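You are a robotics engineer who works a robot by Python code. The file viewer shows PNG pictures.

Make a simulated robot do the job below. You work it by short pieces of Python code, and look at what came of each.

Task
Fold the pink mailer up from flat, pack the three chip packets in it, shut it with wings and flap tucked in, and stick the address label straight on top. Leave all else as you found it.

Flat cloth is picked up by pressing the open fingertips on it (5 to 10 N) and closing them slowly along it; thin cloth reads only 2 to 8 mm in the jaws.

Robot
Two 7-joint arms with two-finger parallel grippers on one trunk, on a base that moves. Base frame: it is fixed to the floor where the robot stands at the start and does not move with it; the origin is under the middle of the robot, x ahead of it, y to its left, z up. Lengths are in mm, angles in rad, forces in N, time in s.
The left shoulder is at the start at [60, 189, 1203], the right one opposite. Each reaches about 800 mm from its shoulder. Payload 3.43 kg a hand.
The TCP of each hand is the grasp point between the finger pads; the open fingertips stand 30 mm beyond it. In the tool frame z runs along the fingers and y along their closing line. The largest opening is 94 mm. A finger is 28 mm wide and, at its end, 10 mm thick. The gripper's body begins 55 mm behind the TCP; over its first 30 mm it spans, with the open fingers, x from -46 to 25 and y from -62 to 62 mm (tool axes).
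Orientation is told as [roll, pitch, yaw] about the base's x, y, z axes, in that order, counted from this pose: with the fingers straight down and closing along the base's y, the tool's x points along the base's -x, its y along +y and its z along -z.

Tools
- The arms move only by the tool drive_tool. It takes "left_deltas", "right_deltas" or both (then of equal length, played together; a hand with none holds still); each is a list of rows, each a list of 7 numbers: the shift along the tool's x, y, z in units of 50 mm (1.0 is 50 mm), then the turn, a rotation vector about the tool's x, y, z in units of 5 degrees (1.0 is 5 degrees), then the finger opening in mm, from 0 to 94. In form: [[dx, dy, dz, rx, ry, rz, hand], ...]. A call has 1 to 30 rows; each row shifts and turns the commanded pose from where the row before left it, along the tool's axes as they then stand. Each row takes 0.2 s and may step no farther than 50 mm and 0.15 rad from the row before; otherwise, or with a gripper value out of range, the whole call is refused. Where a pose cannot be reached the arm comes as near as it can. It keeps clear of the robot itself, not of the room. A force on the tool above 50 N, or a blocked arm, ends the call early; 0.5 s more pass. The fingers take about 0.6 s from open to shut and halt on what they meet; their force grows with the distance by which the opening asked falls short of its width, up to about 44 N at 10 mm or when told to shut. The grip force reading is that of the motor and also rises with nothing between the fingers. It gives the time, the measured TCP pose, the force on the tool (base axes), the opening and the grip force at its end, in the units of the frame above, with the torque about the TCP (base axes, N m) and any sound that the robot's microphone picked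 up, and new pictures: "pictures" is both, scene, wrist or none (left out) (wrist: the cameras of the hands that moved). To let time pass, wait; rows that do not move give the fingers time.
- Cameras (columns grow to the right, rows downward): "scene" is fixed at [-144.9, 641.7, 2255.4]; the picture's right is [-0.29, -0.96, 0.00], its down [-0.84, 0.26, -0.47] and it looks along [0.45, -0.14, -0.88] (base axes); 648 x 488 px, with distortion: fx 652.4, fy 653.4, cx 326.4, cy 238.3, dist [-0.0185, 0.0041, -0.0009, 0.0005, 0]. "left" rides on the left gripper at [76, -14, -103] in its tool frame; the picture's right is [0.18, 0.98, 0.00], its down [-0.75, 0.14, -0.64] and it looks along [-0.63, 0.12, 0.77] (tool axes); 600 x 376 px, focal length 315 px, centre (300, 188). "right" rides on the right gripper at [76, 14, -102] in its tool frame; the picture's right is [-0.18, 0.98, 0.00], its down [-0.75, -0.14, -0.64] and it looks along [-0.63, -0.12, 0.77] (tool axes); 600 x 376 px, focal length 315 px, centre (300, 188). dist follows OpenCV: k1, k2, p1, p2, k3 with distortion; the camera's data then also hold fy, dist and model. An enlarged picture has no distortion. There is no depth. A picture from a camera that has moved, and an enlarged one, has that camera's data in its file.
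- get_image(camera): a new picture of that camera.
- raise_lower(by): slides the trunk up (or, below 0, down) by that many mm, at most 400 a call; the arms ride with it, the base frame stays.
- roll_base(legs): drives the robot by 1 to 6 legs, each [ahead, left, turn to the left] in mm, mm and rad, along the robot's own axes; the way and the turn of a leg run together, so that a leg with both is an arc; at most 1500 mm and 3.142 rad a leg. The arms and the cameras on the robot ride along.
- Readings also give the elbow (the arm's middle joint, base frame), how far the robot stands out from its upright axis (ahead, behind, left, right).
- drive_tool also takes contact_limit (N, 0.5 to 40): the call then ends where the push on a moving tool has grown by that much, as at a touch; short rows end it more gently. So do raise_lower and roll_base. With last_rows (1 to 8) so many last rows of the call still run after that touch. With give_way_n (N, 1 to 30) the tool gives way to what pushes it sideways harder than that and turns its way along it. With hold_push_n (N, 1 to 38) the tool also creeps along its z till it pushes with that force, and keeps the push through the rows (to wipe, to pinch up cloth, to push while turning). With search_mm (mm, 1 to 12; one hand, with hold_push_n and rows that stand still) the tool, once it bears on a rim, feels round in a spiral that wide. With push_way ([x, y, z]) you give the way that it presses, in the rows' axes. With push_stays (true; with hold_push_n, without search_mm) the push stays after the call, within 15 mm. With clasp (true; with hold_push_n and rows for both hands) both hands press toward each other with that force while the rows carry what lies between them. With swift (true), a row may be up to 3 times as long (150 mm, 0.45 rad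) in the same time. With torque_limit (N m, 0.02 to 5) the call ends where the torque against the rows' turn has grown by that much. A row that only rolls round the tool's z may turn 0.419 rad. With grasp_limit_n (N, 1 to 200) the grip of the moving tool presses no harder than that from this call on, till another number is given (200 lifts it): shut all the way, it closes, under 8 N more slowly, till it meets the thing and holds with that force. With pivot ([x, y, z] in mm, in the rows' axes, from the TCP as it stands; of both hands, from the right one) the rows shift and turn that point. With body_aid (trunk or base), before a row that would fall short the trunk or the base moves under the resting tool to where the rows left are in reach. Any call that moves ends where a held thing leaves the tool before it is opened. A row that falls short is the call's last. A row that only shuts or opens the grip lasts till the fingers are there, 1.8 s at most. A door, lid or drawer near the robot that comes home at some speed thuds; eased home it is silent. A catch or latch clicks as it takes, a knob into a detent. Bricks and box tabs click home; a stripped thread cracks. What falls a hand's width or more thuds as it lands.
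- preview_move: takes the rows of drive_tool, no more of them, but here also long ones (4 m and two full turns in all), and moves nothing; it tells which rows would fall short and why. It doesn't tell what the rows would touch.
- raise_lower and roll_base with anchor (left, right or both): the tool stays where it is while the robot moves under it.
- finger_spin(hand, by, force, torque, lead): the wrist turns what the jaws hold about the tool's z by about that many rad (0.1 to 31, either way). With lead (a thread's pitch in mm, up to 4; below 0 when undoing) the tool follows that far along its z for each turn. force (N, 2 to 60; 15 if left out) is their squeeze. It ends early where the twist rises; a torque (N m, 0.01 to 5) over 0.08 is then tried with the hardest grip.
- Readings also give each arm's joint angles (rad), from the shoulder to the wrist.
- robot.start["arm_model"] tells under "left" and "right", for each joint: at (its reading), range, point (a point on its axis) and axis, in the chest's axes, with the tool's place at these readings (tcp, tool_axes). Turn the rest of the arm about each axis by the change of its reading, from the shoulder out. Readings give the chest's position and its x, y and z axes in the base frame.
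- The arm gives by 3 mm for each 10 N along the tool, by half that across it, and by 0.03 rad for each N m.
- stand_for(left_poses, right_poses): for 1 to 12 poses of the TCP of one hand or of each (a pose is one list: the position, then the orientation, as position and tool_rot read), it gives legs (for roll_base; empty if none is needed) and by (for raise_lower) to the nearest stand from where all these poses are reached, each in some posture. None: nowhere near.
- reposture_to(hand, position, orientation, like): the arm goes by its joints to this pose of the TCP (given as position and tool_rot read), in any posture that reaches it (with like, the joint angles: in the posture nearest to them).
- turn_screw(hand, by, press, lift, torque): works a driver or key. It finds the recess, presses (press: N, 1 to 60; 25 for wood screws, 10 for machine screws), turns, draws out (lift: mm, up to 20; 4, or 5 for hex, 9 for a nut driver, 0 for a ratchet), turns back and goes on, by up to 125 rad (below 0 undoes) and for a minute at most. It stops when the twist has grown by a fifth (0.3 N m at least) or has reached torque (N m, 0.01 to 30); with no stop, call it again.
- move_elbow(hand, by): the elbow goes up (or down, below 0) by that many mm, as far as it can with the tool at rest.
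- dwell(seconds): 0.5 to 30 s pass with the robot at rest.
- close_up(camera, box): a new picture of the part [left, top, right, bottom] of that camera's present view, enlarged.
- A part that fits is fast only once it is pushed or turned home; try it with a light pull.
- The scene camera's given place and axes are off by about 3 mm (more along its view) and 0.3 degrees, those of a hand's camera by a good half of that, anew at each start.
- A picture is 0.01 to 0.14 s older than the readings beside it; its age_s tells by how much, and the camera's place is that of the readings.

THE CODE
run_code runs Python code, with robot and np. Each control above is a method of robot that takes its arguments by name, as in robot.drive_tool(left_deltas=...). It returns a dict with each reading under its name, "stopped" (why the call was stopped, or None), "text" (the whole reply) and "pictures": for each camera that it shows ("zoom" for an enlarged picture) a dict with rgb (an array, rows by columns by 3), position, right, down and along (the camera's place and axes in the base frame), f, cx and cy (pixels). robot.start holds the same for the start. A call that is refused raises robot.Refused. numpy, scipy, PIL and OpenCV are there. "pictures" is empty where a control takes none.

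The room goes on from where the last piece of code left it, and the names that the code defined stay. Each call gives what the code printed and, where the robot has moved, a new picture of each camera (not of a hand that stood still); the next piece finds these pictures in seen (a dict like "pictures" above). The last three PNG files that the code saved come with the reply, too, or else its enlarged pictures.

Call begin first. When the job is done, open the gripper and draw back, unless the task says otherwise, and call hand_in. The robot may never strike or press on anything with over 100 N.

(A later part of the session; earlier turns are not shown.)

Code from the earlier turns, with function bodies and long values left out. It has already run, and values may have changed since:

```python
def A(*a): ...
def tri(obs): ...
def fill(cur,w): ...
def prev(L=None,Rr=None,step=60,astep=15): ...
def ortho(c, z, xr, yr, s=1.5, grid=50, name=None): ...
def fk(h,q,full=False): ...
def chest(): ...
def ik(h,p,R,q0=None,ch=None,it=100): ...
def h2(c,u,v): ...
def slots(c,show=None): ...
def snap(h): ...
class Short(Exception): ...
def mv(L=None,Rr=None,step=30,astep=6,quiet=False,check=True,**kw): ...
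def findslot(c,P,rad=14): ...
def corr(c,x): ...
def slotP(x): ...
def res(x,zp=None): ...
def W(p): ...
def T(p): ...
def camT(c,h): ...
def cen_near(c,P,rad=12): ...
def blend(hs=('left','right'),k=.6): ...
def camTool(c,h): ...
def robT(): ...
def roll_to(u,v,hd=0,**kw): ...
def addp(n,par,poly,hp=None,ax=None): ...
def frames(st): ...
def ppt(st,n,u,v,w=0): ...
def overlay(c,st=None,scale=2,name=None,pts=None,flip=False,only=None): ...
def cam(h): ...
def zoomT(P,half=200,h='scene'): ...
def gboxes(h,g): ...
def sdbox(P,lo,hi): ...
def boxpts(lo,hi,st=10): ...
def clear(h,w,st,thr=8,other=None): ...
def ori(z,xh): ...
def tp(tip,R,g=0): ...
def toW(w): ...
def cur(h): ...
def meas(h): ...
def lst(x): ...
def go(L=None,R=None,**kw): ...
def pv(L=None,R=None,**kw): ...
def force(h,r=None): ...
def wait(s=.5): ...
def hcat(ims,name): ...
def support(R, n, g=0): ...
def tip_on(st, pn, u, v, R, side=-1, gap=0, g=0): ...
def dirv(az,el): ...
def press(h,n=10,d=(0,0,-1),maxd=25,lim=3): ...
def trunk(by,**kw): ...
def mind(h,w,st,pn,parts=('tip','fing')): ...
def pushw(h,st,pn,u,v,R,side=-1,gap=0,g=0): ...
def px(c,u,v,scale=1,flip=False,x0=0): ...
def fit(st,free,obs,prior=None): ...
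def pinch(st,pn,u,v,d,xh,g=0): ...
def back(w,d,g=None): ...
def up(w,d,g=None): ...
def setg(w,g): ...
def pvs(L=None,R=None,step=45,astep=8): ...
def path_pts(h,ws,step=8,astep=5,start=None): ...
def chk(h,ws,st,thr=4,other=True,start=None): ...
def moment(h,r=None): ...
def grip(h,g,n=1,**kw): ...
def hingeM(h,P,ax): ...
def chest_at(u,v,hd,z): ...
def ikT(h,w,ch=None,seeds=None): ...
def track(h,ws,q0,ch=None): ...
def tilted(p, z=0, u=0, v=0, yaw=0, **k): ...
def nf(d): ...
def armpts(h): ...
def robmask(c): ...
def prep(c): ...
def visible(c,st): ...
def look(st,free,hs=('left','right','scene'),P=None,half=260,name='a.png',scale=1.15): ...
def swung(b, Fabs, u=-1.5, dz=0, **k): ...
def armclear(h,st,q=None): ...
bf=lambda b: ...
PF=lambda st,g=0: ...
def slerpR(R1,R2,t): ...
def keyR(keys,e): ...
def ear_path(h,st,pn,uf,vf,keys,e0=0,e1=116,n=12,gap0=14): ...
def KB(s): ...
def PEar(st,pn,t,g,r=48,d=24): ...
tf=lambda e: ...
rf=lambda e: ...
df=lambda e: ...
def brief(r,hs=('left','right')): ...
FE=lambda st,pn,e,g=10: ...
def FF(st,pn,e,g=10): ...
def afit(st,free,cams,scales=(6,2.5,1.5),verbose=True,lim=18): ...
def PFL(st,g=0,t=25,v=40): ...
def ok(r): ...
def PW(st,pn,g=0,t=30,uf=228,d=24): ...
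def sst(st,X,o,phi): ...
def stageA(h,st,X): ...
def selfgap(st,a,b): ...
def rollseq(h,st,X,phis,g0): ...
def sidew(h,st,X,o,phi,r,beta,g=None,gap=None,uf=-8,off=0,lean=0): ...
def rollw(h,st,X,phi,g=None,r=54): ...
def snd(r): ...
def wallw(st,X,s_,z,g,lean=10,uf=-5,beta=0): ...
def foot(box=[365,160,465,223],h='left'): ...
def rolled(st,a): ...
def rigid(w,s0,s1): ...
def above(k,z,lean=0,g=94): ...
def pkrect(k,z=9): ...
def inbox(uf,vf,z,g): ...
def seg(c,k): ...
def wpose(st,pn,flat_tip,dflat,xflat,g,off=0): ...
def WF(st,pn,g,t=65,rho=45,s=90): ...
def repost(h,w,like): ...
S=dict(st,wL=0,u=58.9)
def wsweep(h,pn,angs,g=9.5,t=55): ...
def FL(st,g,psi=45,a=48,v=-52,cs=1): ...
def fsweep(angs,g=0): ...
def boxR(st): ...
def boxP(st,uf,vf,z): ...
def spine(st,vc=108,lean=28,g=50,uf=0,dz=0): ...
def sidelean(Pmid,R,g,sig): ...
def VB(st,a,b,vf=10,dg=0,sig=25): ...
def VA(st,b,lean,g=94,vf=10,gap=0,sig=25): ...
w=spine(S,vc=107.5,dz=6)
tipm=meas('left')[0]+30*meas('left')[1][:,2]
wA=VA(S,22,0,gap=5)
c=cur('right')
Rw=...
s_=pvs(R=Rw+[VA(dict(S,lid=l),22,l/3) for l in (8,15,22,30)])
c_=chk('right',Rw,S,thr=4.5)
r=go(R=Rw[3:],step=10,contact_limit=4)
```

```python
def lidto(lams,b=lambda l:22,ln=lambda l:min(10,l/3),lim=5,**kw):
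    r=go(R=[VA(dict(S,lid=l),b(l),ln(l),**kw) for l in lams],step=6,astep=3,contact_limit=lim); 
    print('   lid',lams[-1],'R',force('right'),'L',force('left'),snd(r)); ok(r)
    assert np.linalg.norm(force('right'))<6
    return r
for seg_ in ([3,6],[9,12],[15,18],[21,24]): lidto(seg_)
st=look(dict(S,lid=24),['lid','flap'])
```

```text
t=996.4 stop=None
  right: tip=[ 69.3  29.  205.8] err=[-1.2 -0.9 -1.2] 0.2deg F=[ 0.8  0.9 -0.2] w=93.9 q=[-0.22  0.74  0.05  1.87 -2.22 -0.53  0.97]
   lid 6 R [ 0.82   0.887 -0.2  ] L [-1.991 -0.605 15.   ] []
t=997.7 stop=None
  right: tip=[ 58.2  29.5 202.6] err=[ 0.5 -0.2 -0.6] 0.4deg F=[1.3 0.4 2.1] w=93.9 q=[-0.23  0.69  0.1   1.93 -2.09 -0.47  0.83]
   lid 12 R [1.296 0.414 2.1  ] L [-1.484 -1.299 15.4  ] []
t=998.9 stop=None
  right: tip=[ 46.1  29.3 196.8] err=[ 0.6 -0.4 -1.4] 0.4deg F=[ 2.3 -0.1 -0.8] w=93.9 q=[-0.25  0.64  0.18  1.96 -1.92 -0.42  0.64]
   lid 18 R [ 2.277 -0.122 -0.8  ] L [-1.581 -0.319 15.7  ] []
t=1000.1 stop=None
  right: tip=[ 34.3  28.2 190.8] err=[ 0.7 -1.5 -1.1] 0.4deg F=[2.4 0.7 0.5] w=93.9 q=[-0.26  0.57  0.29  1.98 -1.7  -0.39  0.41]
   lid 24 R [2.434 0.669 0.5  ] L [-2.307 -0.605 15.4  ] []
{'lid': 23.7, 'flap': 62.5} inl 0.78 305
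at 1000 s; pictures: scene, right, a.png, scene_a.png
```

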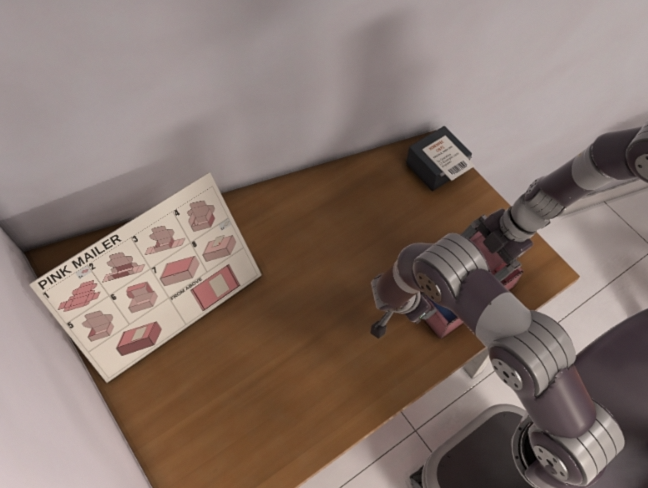

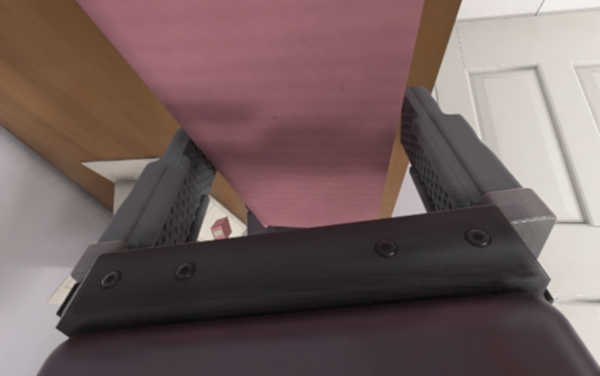

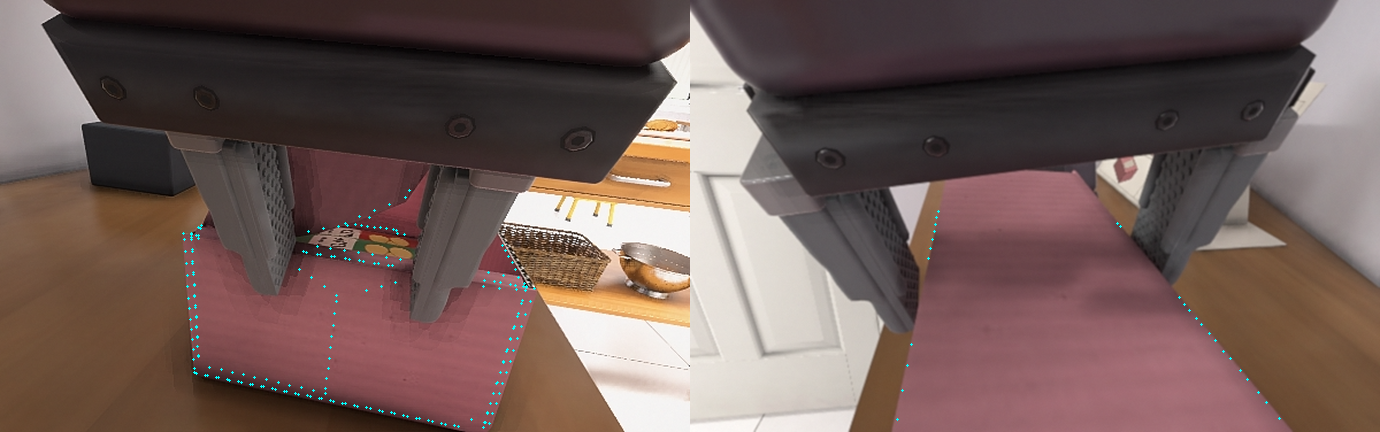

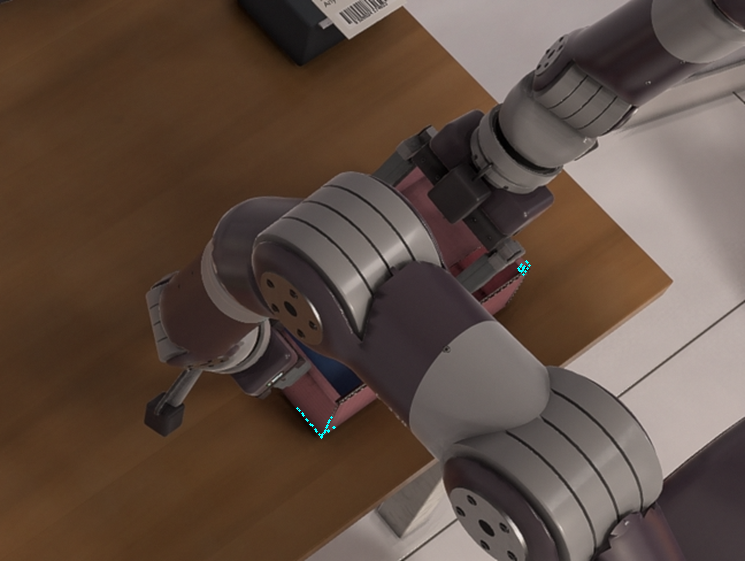

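```python
for seg_ in ([27,30],[33,36],[40,44]): lidto(seg_,b=lambda l:21)
st=look(dict(S,lid=44),['lid','flap'])
```

```text
t=1001.4 stop=None
  right: tip=[ 22.5  28.7 185.3] err=[ 0.7 -1.  -0. ] 0.4deg F=[1.5 0.2 0.2] w=93.9 q=[-0.27  0.5   0.43  1.96 -1.48 -0.37  0.2 ]
   lid 30 R [1.549 0.224 0.2  ] L [-1.833 -0.762 15.8  ] []
t=1002.5 stop=None
  right: tip=[ 12.5  28.5 178.4] err=[ 1.5 -1.1  0.1] 0.4deg F=[ 2.3 -1.1  0. ] w=93.9 q=[-0.28  0.46  0.5   1.96 -1.4  -0.38  0.11]
   lid 36 R [ 2.279 -1.071  0.   ] L [-2.877 -0.1   16.4  ] []
t=1003.7 stop=None
  right: tip=[ -1.8  28.3 166.4] err=[ 0.3 -1.3 -0.8] 0.5deg F=[0.7 1.1 1. ] w=93.9 q=[-0.29  0.42  0.6   1.94 -1.28 -0.39 -0.01]
   lid 44 R [0.694 1.14  1.   ] L [-2.151  0.186 15.3  ] []
{'lid': 44.5, 'flap': 61.0} inl 0.84 367
at 1004 s; pictures: scene, right, a.png, scene_a.png
```

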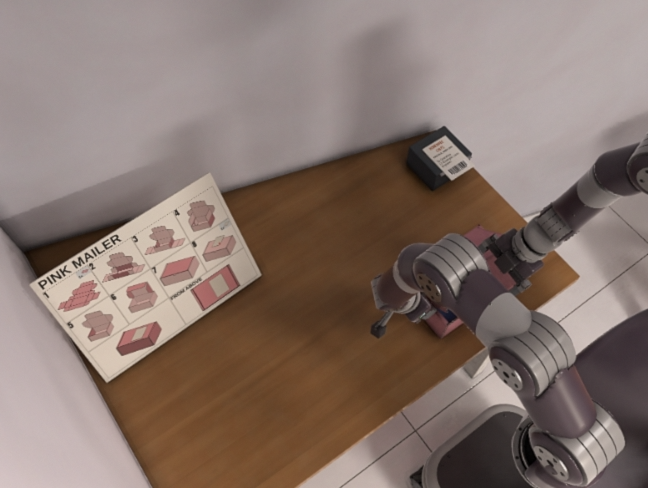

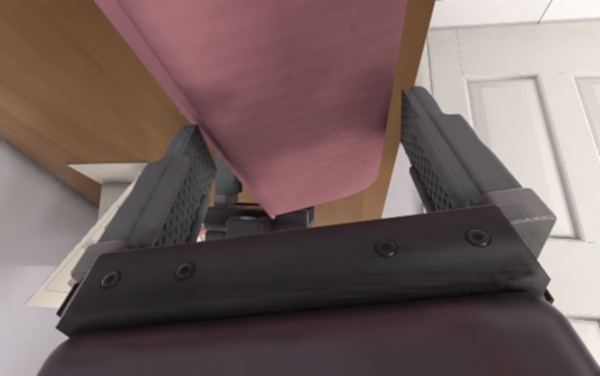

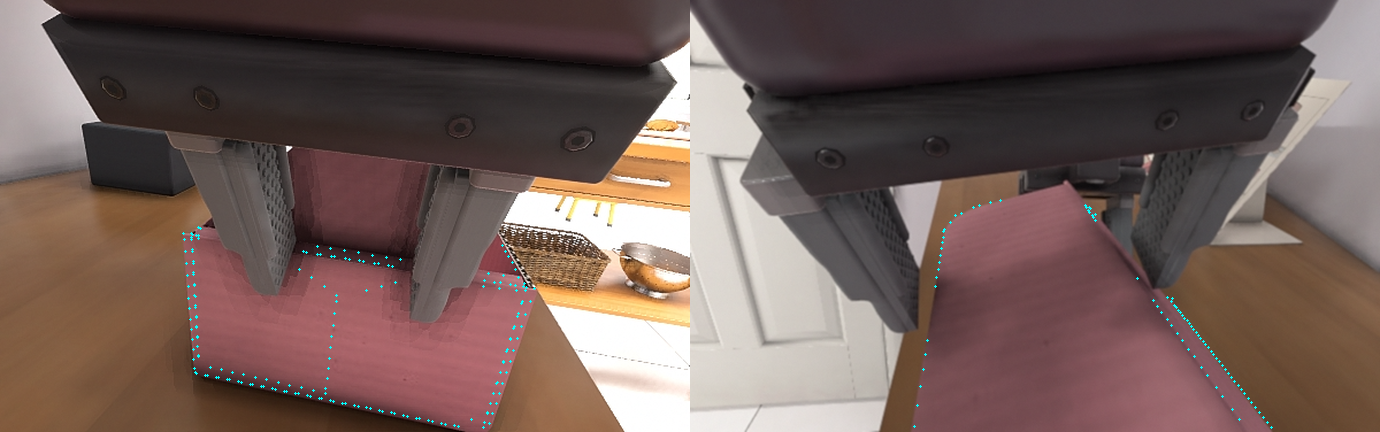

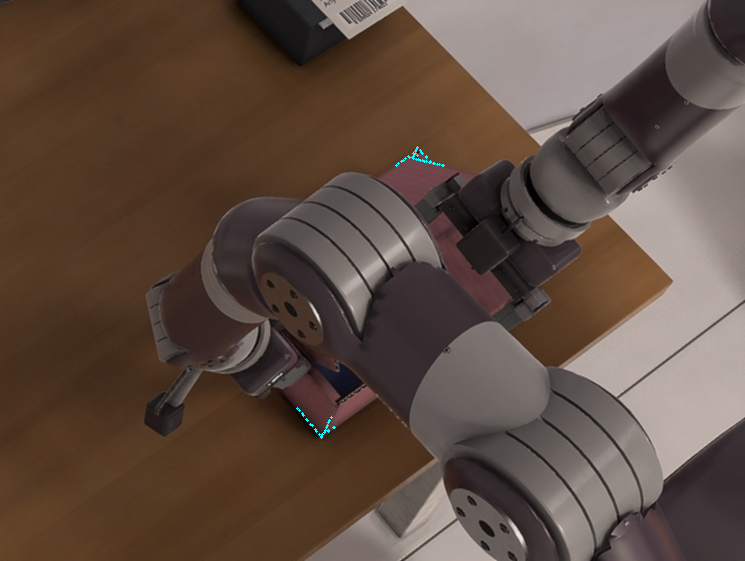

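```python
def bfor(fl,a,g):
    c=np.cos(np.radians(180-fl)); return a*c+np.sqrt(g*g-a*a*(1-c*c))
GV=61.0
def VG(lam,fl,a=45):
    w=VB(dict(S,lid=lam,flap=fl),a,bfor(fl,a,GV-1.5)); return (w[0],w[1],GV)
st0=dict(S,lid=44.5,flap=61)
pre=[VA(st0,21,l) for l in (3,-4,-10)]+[VA(st0,22,-10,g=g_) for g_ in (86,78,70,GV)]
fold=[VG(l,f_,a) for l,f_,a in ((44.5,62,45),(45,70,45),(45.5,78,44.7),(46.5,86,44.4),(48,94,44),(49.5,102,43.7),(52,110,43.4))]
tuck=[VG(l,f_,43) for l,f_ in ((55,110),(58,110),(61,109),(64,107.5),(66.5,106))]
print(pvs(R=pre+fold+tuck))
print([round(w[2],1) for w in pre], clear('right',tuck[-1],dict(S,lid=66.5,flap=106),thr=12,other=cur('left')))
r=go(R=pre[:3],step=8,astep=4,contact_limit=5); ok(r)
r=go(R=pre[3:],step=8,astep=4); ok(r)
print(force('right'),force('left'))
st=look(st0,['lid','flap'],hs=('right','left'))
```

```text
ok
[94, 94, 94, 86, 78, 70, 61.0] {'tip+:F': 7.9, 'tip-:lid': -0.3, 'tip+:flap': -0.1}
t=1005.3 stop=None
  right: tip=[ -1.1  28.9 182.9] err=[ 0.2 -0.6  0.2] 0.6deg F=[1.6 0.5 1.7] w=93.9 q=[-0.23  0.77  0.06  1.97 -2.25 -0.61  1.03]
t=1006.4 stop=None
  right: tip=[ 15.   27.2 181.1] err=[-0.7 -2.4  1.9] 0.4deg F=[ 0.9 -0.9  1.9] w=61.1 q=[-0.22  0.81  0.04  1.91 -2.29 -0.63  1.08]
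[ 0.856 -0.915  1.9  ] [-1.962  0.755 15.1  ]
{'lid': 44.9, 'flap': 61.1} inl 0.82 313
at 1006 s; pictures: scene, right, a.png
```

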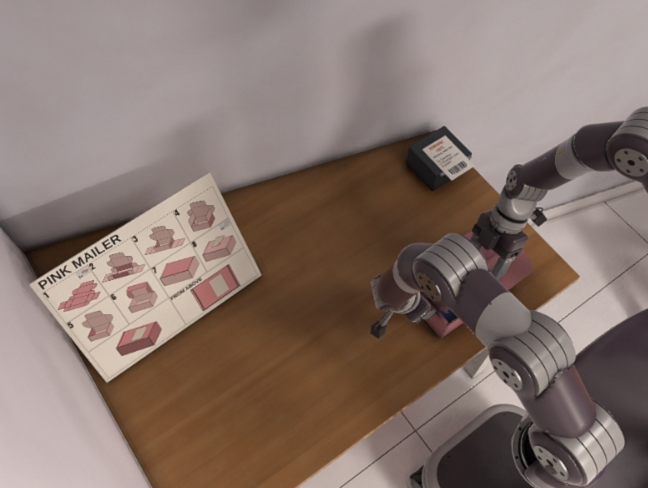

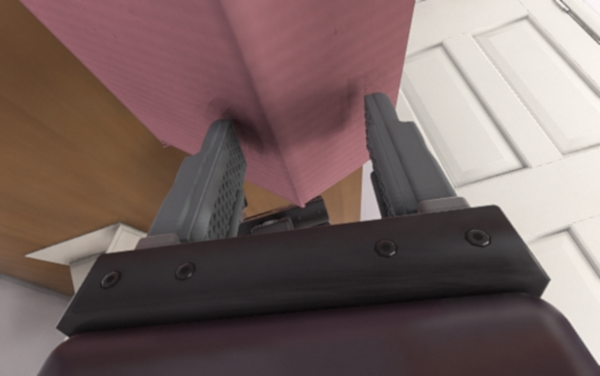

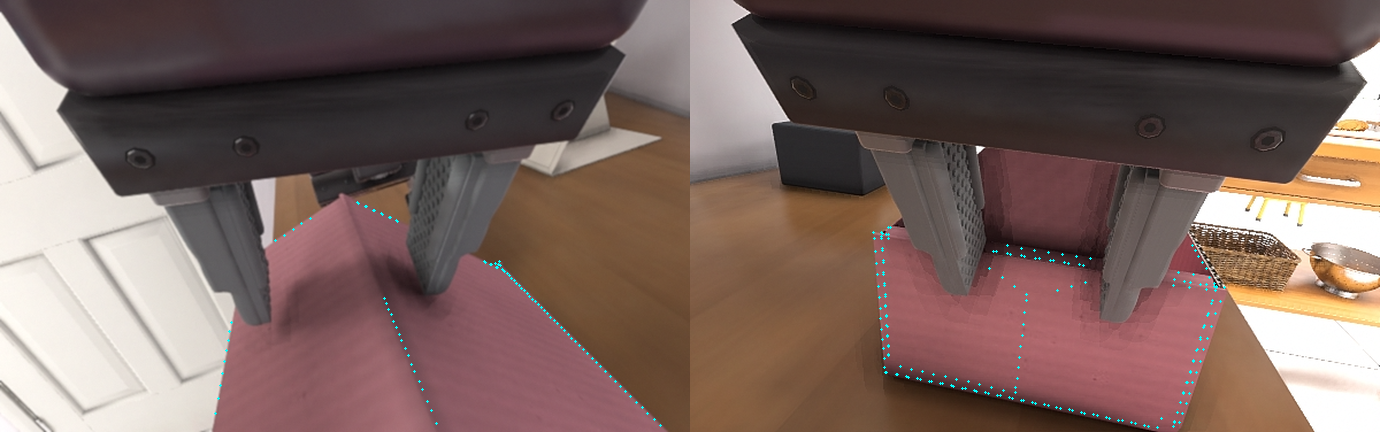

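```python
blend(('right',))
r=go(R=fold[:4],step=8,astep=4,contact_limit=7); print(force('right'),force('left')); ok(r)
r=go(R=fold[4:],step=8,astep=4,contact_limit=7); print(force('right'),force('left')); ok(r)
st=look(dict(S,lid=52,flap=108),['lid','flap'])
print(np.round(ppt(st,'flap',375,0,-1.5)-A(S['u'],S['v'],0),1))
```

```text
t=1007.9 stop=None
  right: tip=[ 20.6  30.2 156.8] err=[-1.   0.4 -1.4] 0.4deg F=[-0.9  1.2  1.8] w=61.1 q=[-0.26  0.66  0.32  1.95 -1.59 -0.4   0.3 ]
[-0.856  1.232  1.8  ] [-1.36   0.345 15.4  ]
t=1009.3 stop=None
  right: tip=[ 31.4  30.2 134.7] err=[-0.6  0.4 -1.9] 0.4deg F=[-3.1  0.9  3.5] w=61.7 q=[-0.26  0.73  0.36  1.86 -1.48 -0.39  0.18]
[-3.069  0.911  3.5  ] [-0.157 -0.791 14.2  ]
{'lid': 54.4, 'flap': 108.2} inl 0.81 331
[-68.8  -0.4  91.8]
at 1009 s; pictures: scene, right, a.png, scene_a.png
```

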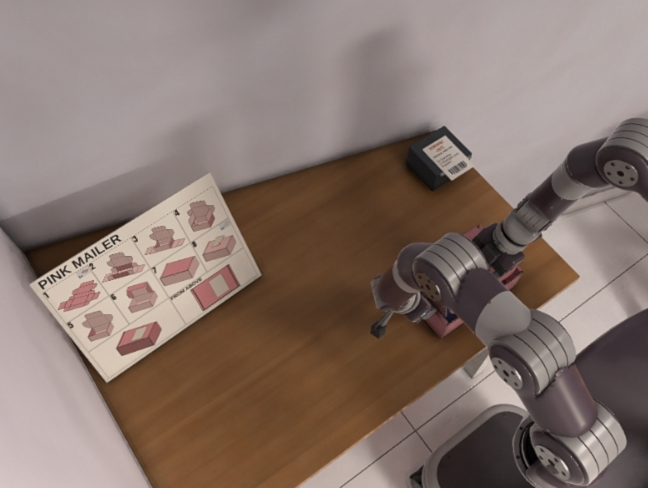

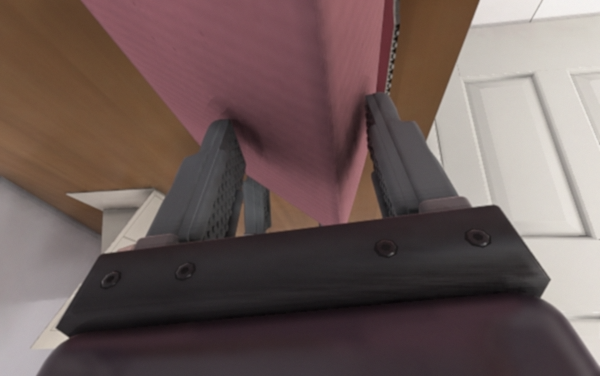

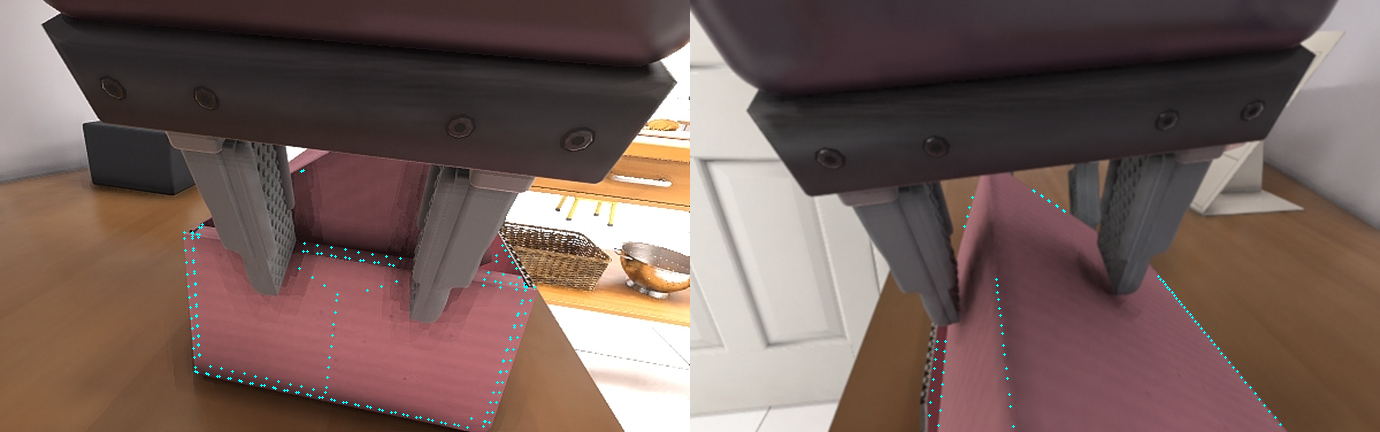

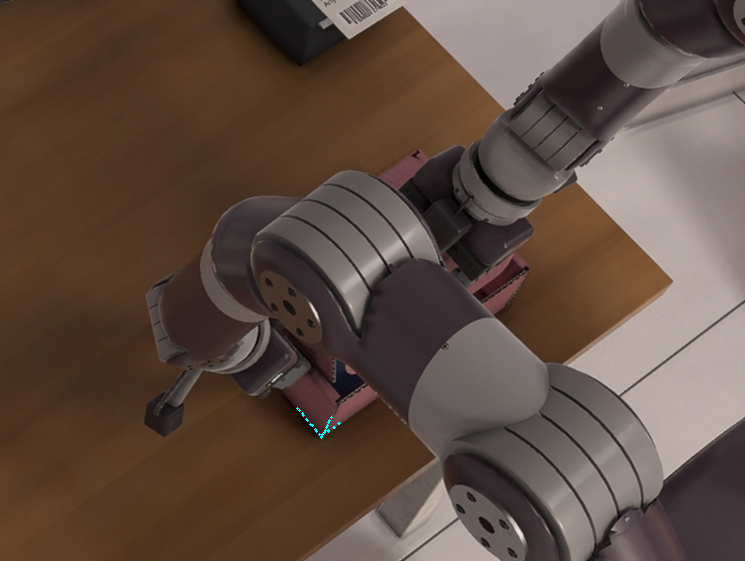

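```python
tuck=[VG(l,f_,43) for l,f_ in ((54,111),(57,111),(60,110),(63,108),(65.5,106.5))]
r=go(R=tuck[:3],step=5,astep=4,contact_limit=4); print(force('right'),force('left'),snd(r)); ok(r)
r=go(R=tuck[3:],step=5,astep=4,contact_limit=4); print(force('right'),force('left'),snd(r)); ok(r)
st=look(dict(S,lid=67,flap=105),['lid','flap'])
print(np.round(ppt(st,'flap',375,0,-1.5)-A(S['u'],S['v'],0),1))
```

```text
t=1010.7 stop=None
  right: tip=[ 24.6  29.8 120.3] err=[-1.   0.1 -2.1] 0.3deg F=[-2.6 -2.5  2.9] w=61.7 q=[-0.29  0.56  0.72  1.75 -0.97 -0.42 -0.34]
[-2.62  -2.503  2.9  ] [-0.253  0.189 14.8  ] []
t=1012.0 stop=None
  right: tip=[ 19.5  29.1 111. ] err=[-0.  -0.7 -2. ] 0.3deg F=[-2.6  0.3  0.8] w=61.3 q=[-0.31  0.47  0.94  1.67 -0.66 -0.52 -0.67]
[-2.625  0.343  0.8  ] [-0.505 -0.254 14.2  ] []
{'lid': 67.9, 'flap': 105.7} inl 0.78 436
[-70.4  -0.4  58.8]
at 1012 s; pictures: scene, right, a.png, scene_a.png
```

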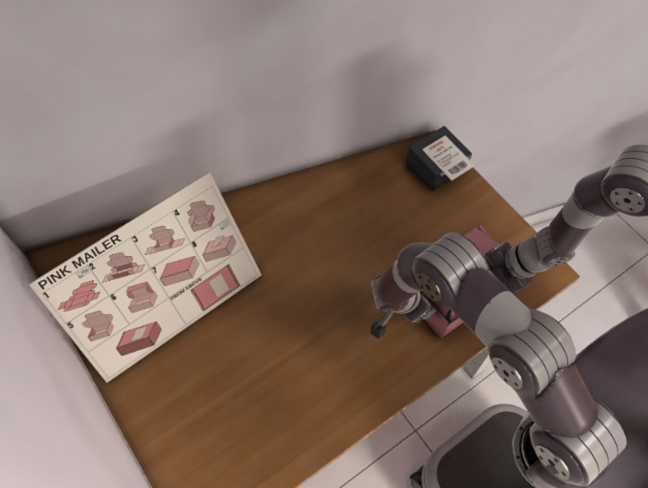

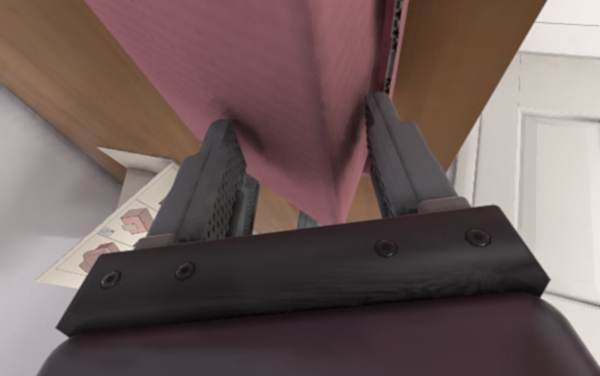

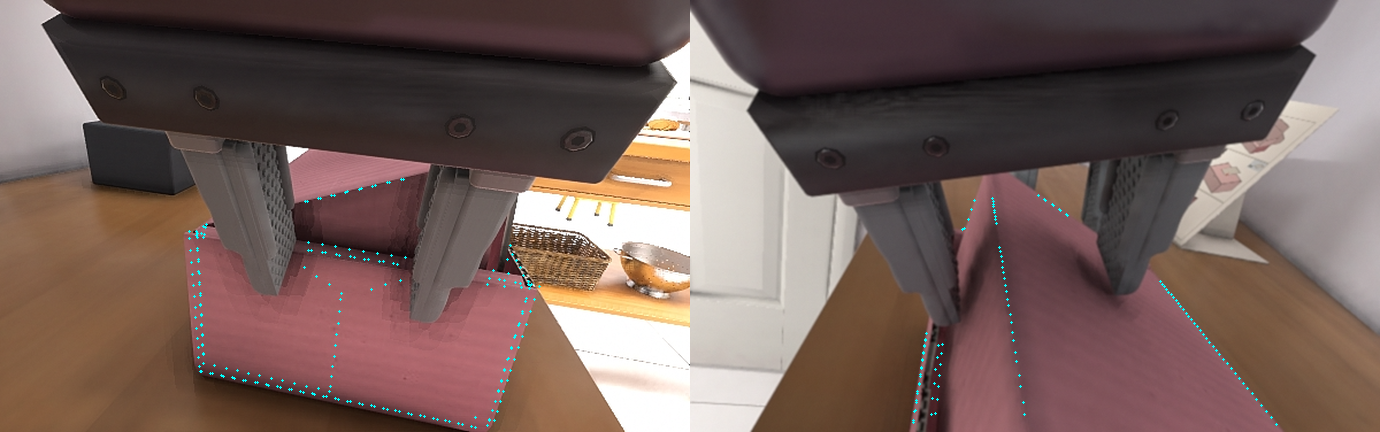

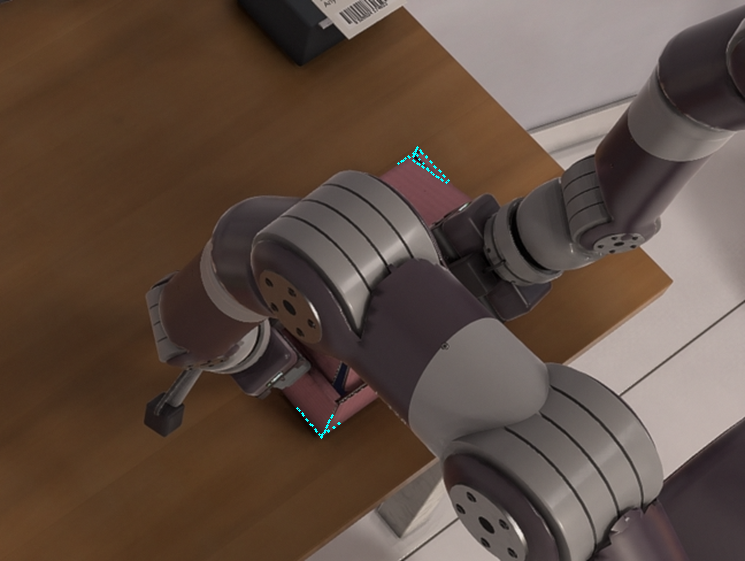

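```python
stc=dict(S,lid=65.5,flap=106.5); bb=bfor(106.5,43,GV-1.5)
w=cur('right'); ln0=np.degrees(np.arctan2(w[1][0,2],-w[1][2,2]/np.cos(np.radians(25))*np.cos(np.radians(25))))
yv=w[1][:,1]; ln0=np.degrees(np.arcsin(abs(yv[2]))); print(bb,ln0, VA(stc,bb,ln0,g=61)[0]-w[0])
op=[VA(dict(stc,lid=l),bb,ln,g=g_) for l,ln,g_ in ((66,ln0,67),(66.5,ln0-1,74),(67,ln0-2,81),(67.5,ln0-3,88),(68,ln0-4,94))]
for l in (72,80,90): print(l,clear('right',VA(dict(S,lid=l),bb,14),dict(S,lid=l,flap=90),thr=10,other=cur('left')))
r=go(R=op,step=8,astep=4); print(force('right'),force('left'),snd(r)); ok(r)
for seg_ in ([71,74],[77,80],[82,84]): lidto(seg_,b=lambda l:bb,ln=lambda l:14,lim=6)
st=look(dict(S,lid=85,flap=95),['lid'])
```

```text
55.11253231548776 20.72546059019571 [0.408 0.002 0.154]
72 {'tip-:lid': 0.3}
80 {'tip-:lid': 0.3}
90 {'tip-:lid': 0.3}
t=1013.5 stop=None
  right: tip=[  4.4  29.9 105.2] err=[ 2.2  0.3 -1.8] 0.1deg F=[2.2 0.4 2.1] w=94.0 q=[-0.32  0.5   0.9   1.71 -0.74 -0.49 -0.57]
[2.244 0.415 2.1  ] [-1.835  0.502 13.8  ] []
t=1014.2 stop=None
  right: tip=[-0.1 31.  99. ] err=[ 1.1  1.3 -1.4] 0.4deg F=[0.9 0.3 1.5] w=93.9 q=[-0.31  0.55  0.85  1.71 -0.82 -0.48 -0.49]
   lid 74 R [0.853 0.349 1.5  ] L [ 0.441  0.697 12.3  ] []
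t=1015.0 stop=None
  right: tip=[-3.5 30.7 89. ] err=[-0.2  1.1 -2.3] 0.3deg F=[0.6 0.6 0.9] w=93.6 q=[-0.31  0.57  0.87  1.69 -0.79 -0.49 -0.52]
   lid 80 R [0.631 0.634 0.9  ] L [ 0.094  0.285 13.3  ] []
t=1015.8 stop=None
  right: tip=[-4.1 29.6 85. ] err=[-0.  -0.1 -0.2] 0.4deg F=[-0.5  0.2  3.1] w=93.6 q=[-0.31  0.58  0.88  1.67 -0.78 -0.49 -0.53]
   lid 84 R [-0.475  0.157  3.1  ] L [-0.128  0.569 12.2  ] []
{'lid': 86.0} inl 0.78 557
at 1016 s; pictures: scene, right, a.png, scene_a.png
```

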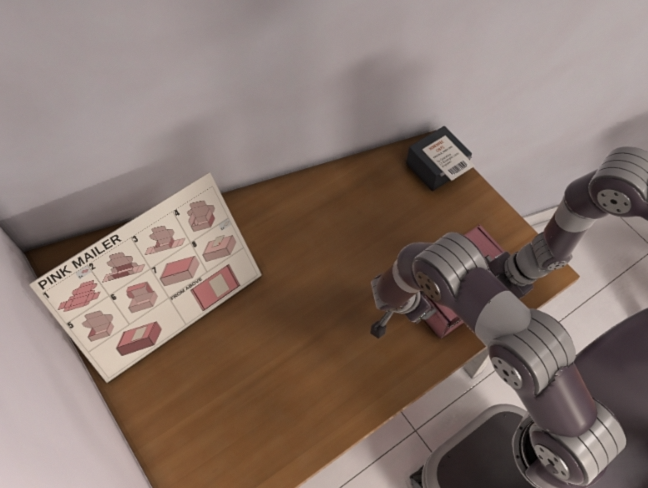

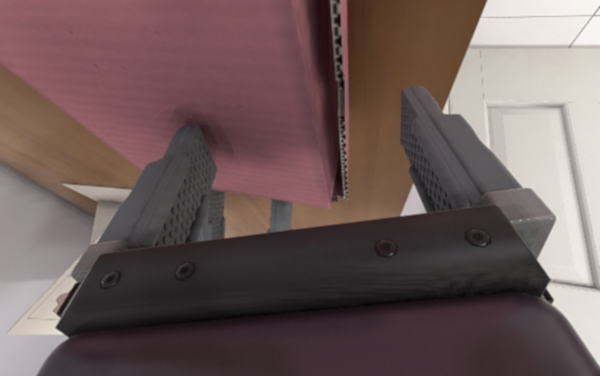

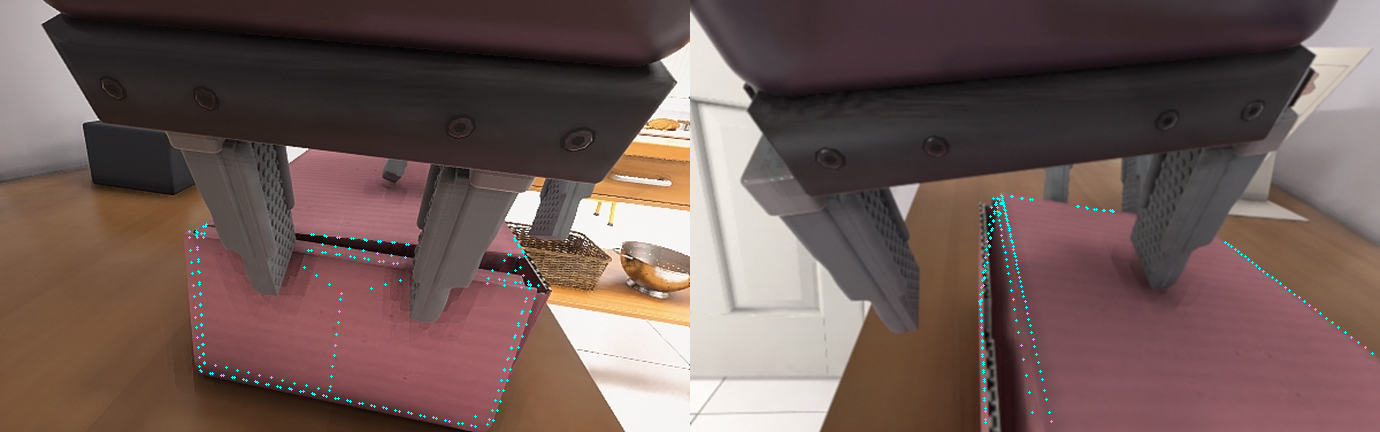

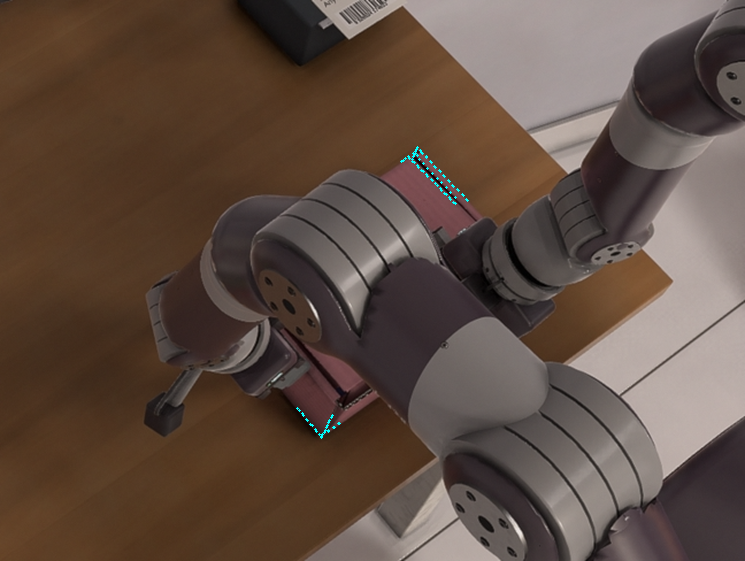

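```python
for l in (86,87.5,89,90,91,92):
    r=go(R=[VA(dict(S,lid=l),bb,14)],step=3,contact_limit=6,quiet=True)
    F=force('right'); print(l,F,force('left'),snd(r),r['stopped'])
    if F[2]>7 or r['stopped']: break
st=look(dict(S,lid=89.5,flap=90,F=88),['lid','F','B'])
```

```text
86 [ 1.519 -0.819  2.2  ] [-0.097  0.98  12.5  ] [] None
87.5 [ 2.247 -0.85   1.5  ] [-0.348  0.221 13.   ] [] None
89 [-1.359 -0.287  1.7  ] [ 0.125  1.012 13.1  ] [] None
90 [0.98  0.413 2.4  ] [-1.488  0.914 13.1  ] [] None
91 [-0.124 -1.328  6.2  ] [ 1.705  1.331 12.2  ] [] None
92 [-1.61  -1.363  9.1  ] [ 1.388  1.647 12.   ] [] None
{'lid': 90.4, 'F': 89.4, 'B': 91.7} inl 0.84 556
at 1019 s; pictures: scene, right, a.png, scene_a.png
```

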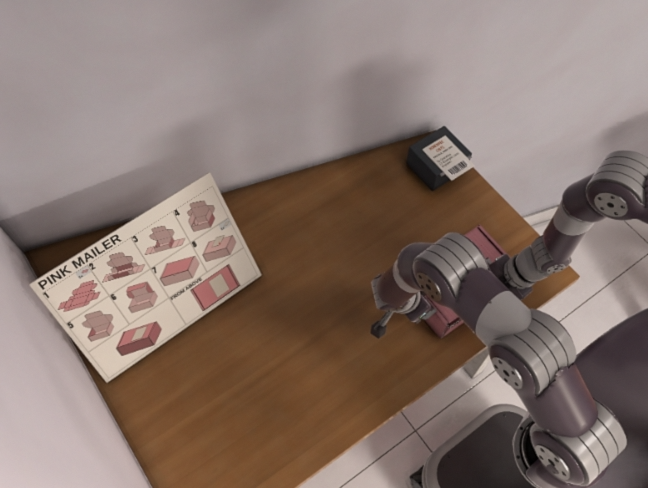

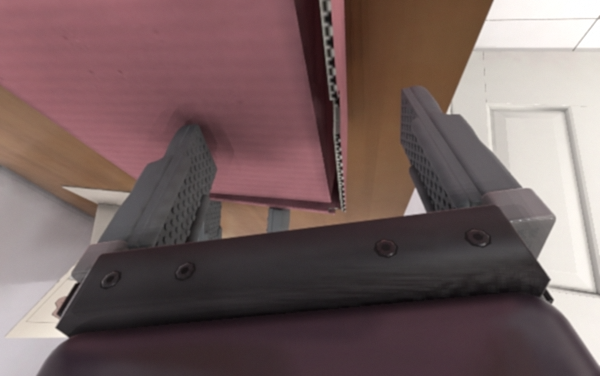

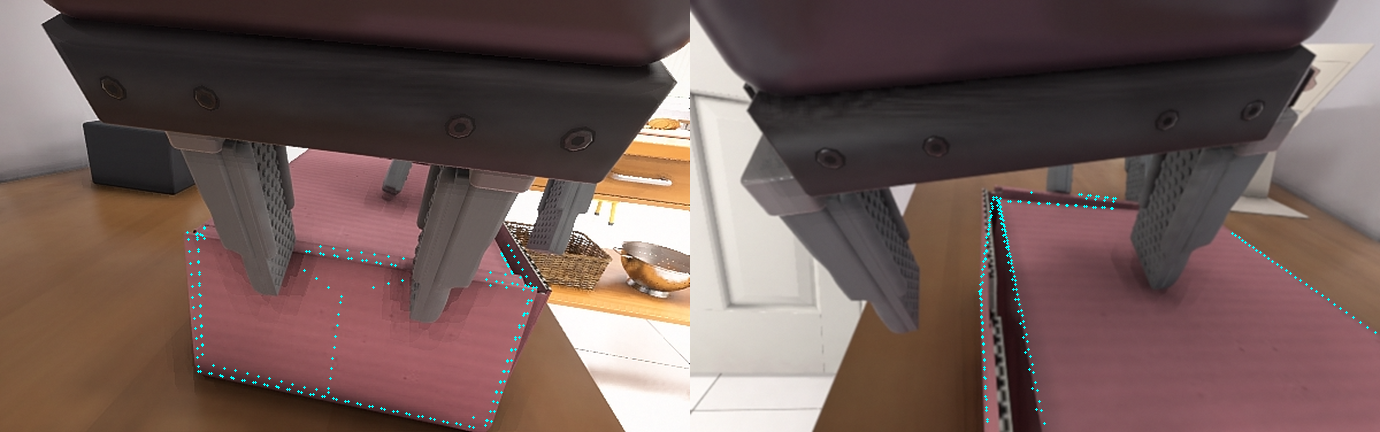

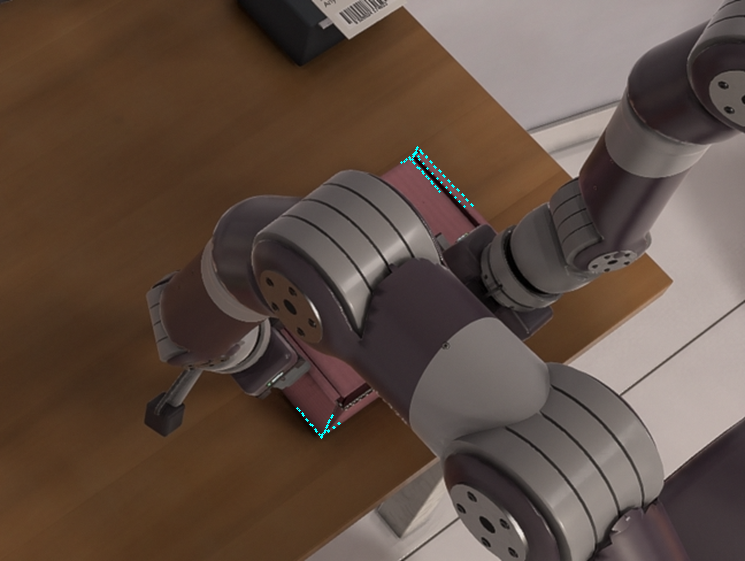

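```python
r=go(R=[VA(dict(S,lid=90.8),bb,14)],step=3,quiet=True); print(force('right'))
c=zoomT(boxP(S,-74,60,80),70,'left'); 
for g_ in (86,78,72,68,64.5,61,57.5):
    w=VA(dict(S,lid=90.6),bb,14,g=g_)
    r=go(R=[w,w],step=8,quiet=True)
    F=force('right'); print(g_,F,force('left'),clear('right',w,dict(S,lid=90,flap=90,F=90),thr=20))
    if F[0]<-4: break
st=look(dict(S,lid=90,flap=90,F=89),['lid','F','B'])
```

```text
[-1.735 -2.375  7.   ]
86 [-2.119  0.281  5.6  ] [ 1.451  1.837 11.7  ] {'tip-:lid': -0.3}
78 [-2.026  1.198  6.2  ] [-0.603  1.042 12.6  ] {'tip+:F': 16.4, 'tip-:lid': -0.3, 'tip+:flap': 19.2}
72 [-2.149 -0.763  6.7  ] [ 0.473  0.475 12.   ] {'tip+:F': 10.5, 'fing+:F': 18.7, 'tip+:lid': 16.7, 'tip-:lid': -0.3, 'tip+:flap': 13.4}
68 [-2.529 -0.321  6.2  ] [-0.161  1.739 11.8  ] {'tip+:F': 6.6, 'fing+:F': 15.7, 'tip+:lid': 12.7, 'fing+:lid': 18.7, 'tip-:lid': -0.3, 'tip+:flap': 9.7, 'fing+:flap': 18.7}
64.5 [-2.846 -0.005  4.4  ] [ 0.632  0.001 12.6  ] {'tip+:F': 3.5, 'fing+:F': 13.5, 'tip+:lid': 9.2, 'fing+:lid': 16.4, 'tip-:lid': -0.3, 'tip+:flap': 6.5, 'fing+:flap': 16.4}
61 [-2.337 -1.649  6.5  ] [ 1.233 -0.093 11.5  ] {'tip+:F': 0.6, 'fing+:F': 11.8, 'tip+:lid': 5.7, 'fing+:lid': 14.6, 'tip-:lid': -0.3, 'tip+:flap': 3.0, 'fing+:flap': 14.6}
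57.5 [-3.856 -0.83   5.7  ] [ 0.819  1.519 11.9  ] {'tip+:F': -2.4, 'fing+:F': 10.9, 'tip+:lid': 2.2, 'fing+:lid': 13.4, 'tip-:lid': -0.3, 'tip+:flap': -0.5, 'fing+:flap': 13.4}
{'lid': 91.5, 'F': 88.7, 'B': 90.7} inl 0.87 537
at 1023 s; pictures: scene, right, a.png, scene_a.png
```

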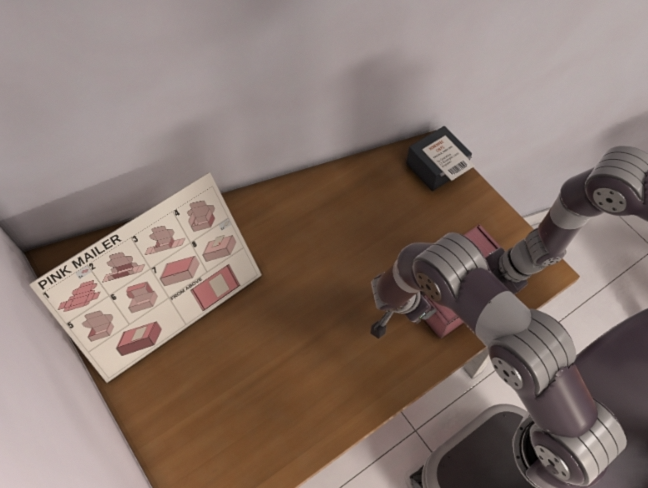

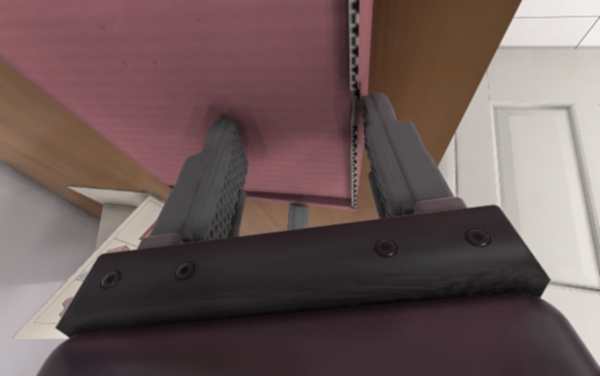

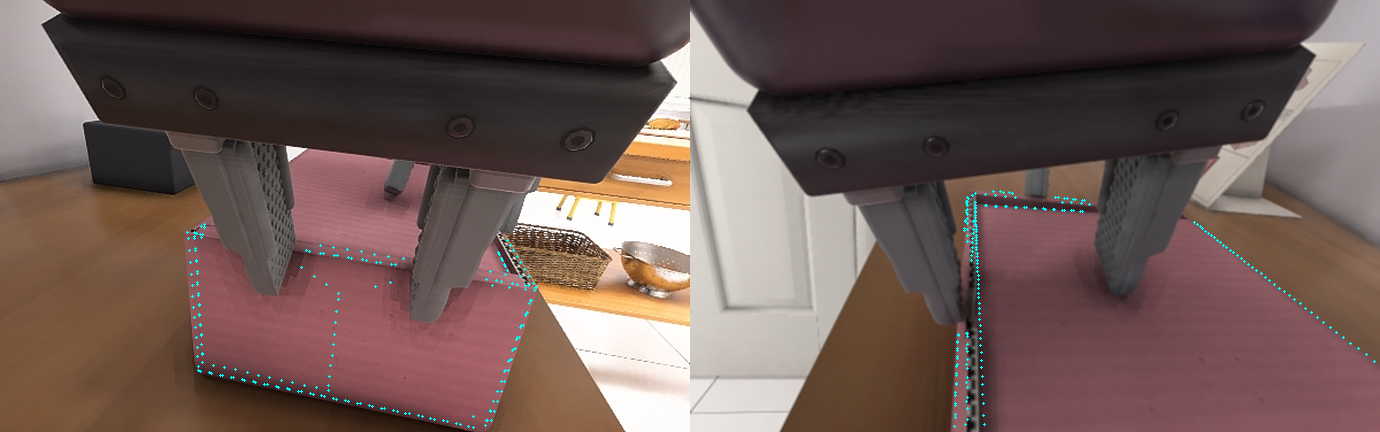

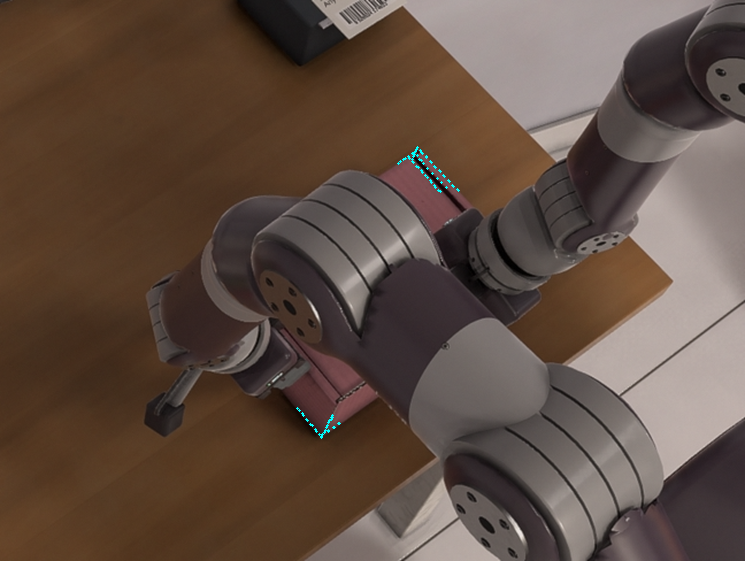

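```python
wait(25); wait(20)
print(force('right'),force('left'))
r=go(R=[VA(dict(S,lid=90.6),bb,14,g=g_) for g_ in (63,69,75)],step=8,quiet=True); print(force('right'))
for dz in (1.5,3,5,8,14):
    r=go(R=[up(VA(dict(S,lid=90.6),bb,14,g=75),dz)],step=3,quiet=True); print(dz,force('right'),snd(r))
wait(3)
st=look(dict(S,lid=90,flap=90,F=89),['lid','F','B'])
```

```text
[-3.003 -0.828  5.6  ] [ 0.672  0.662 11.95 ]
[-0.851 -1.614  4.1  ]
1.5 [1.486 0.034 1.3  ] []
3 [-0.19   0.379 -0.1  ] []
5 [ 1.107 -0.156  0.8  ] []
8 [ 0.695  0.191 -0.3  ] []
14 [-0.38   0.126  0.5  ] []
{'lid': 90.6, 'F': 88.6, 'B': 91.4} inl 0.88 575
at 1076 s; pictures: scene, right, a.png, scene_a.png
```

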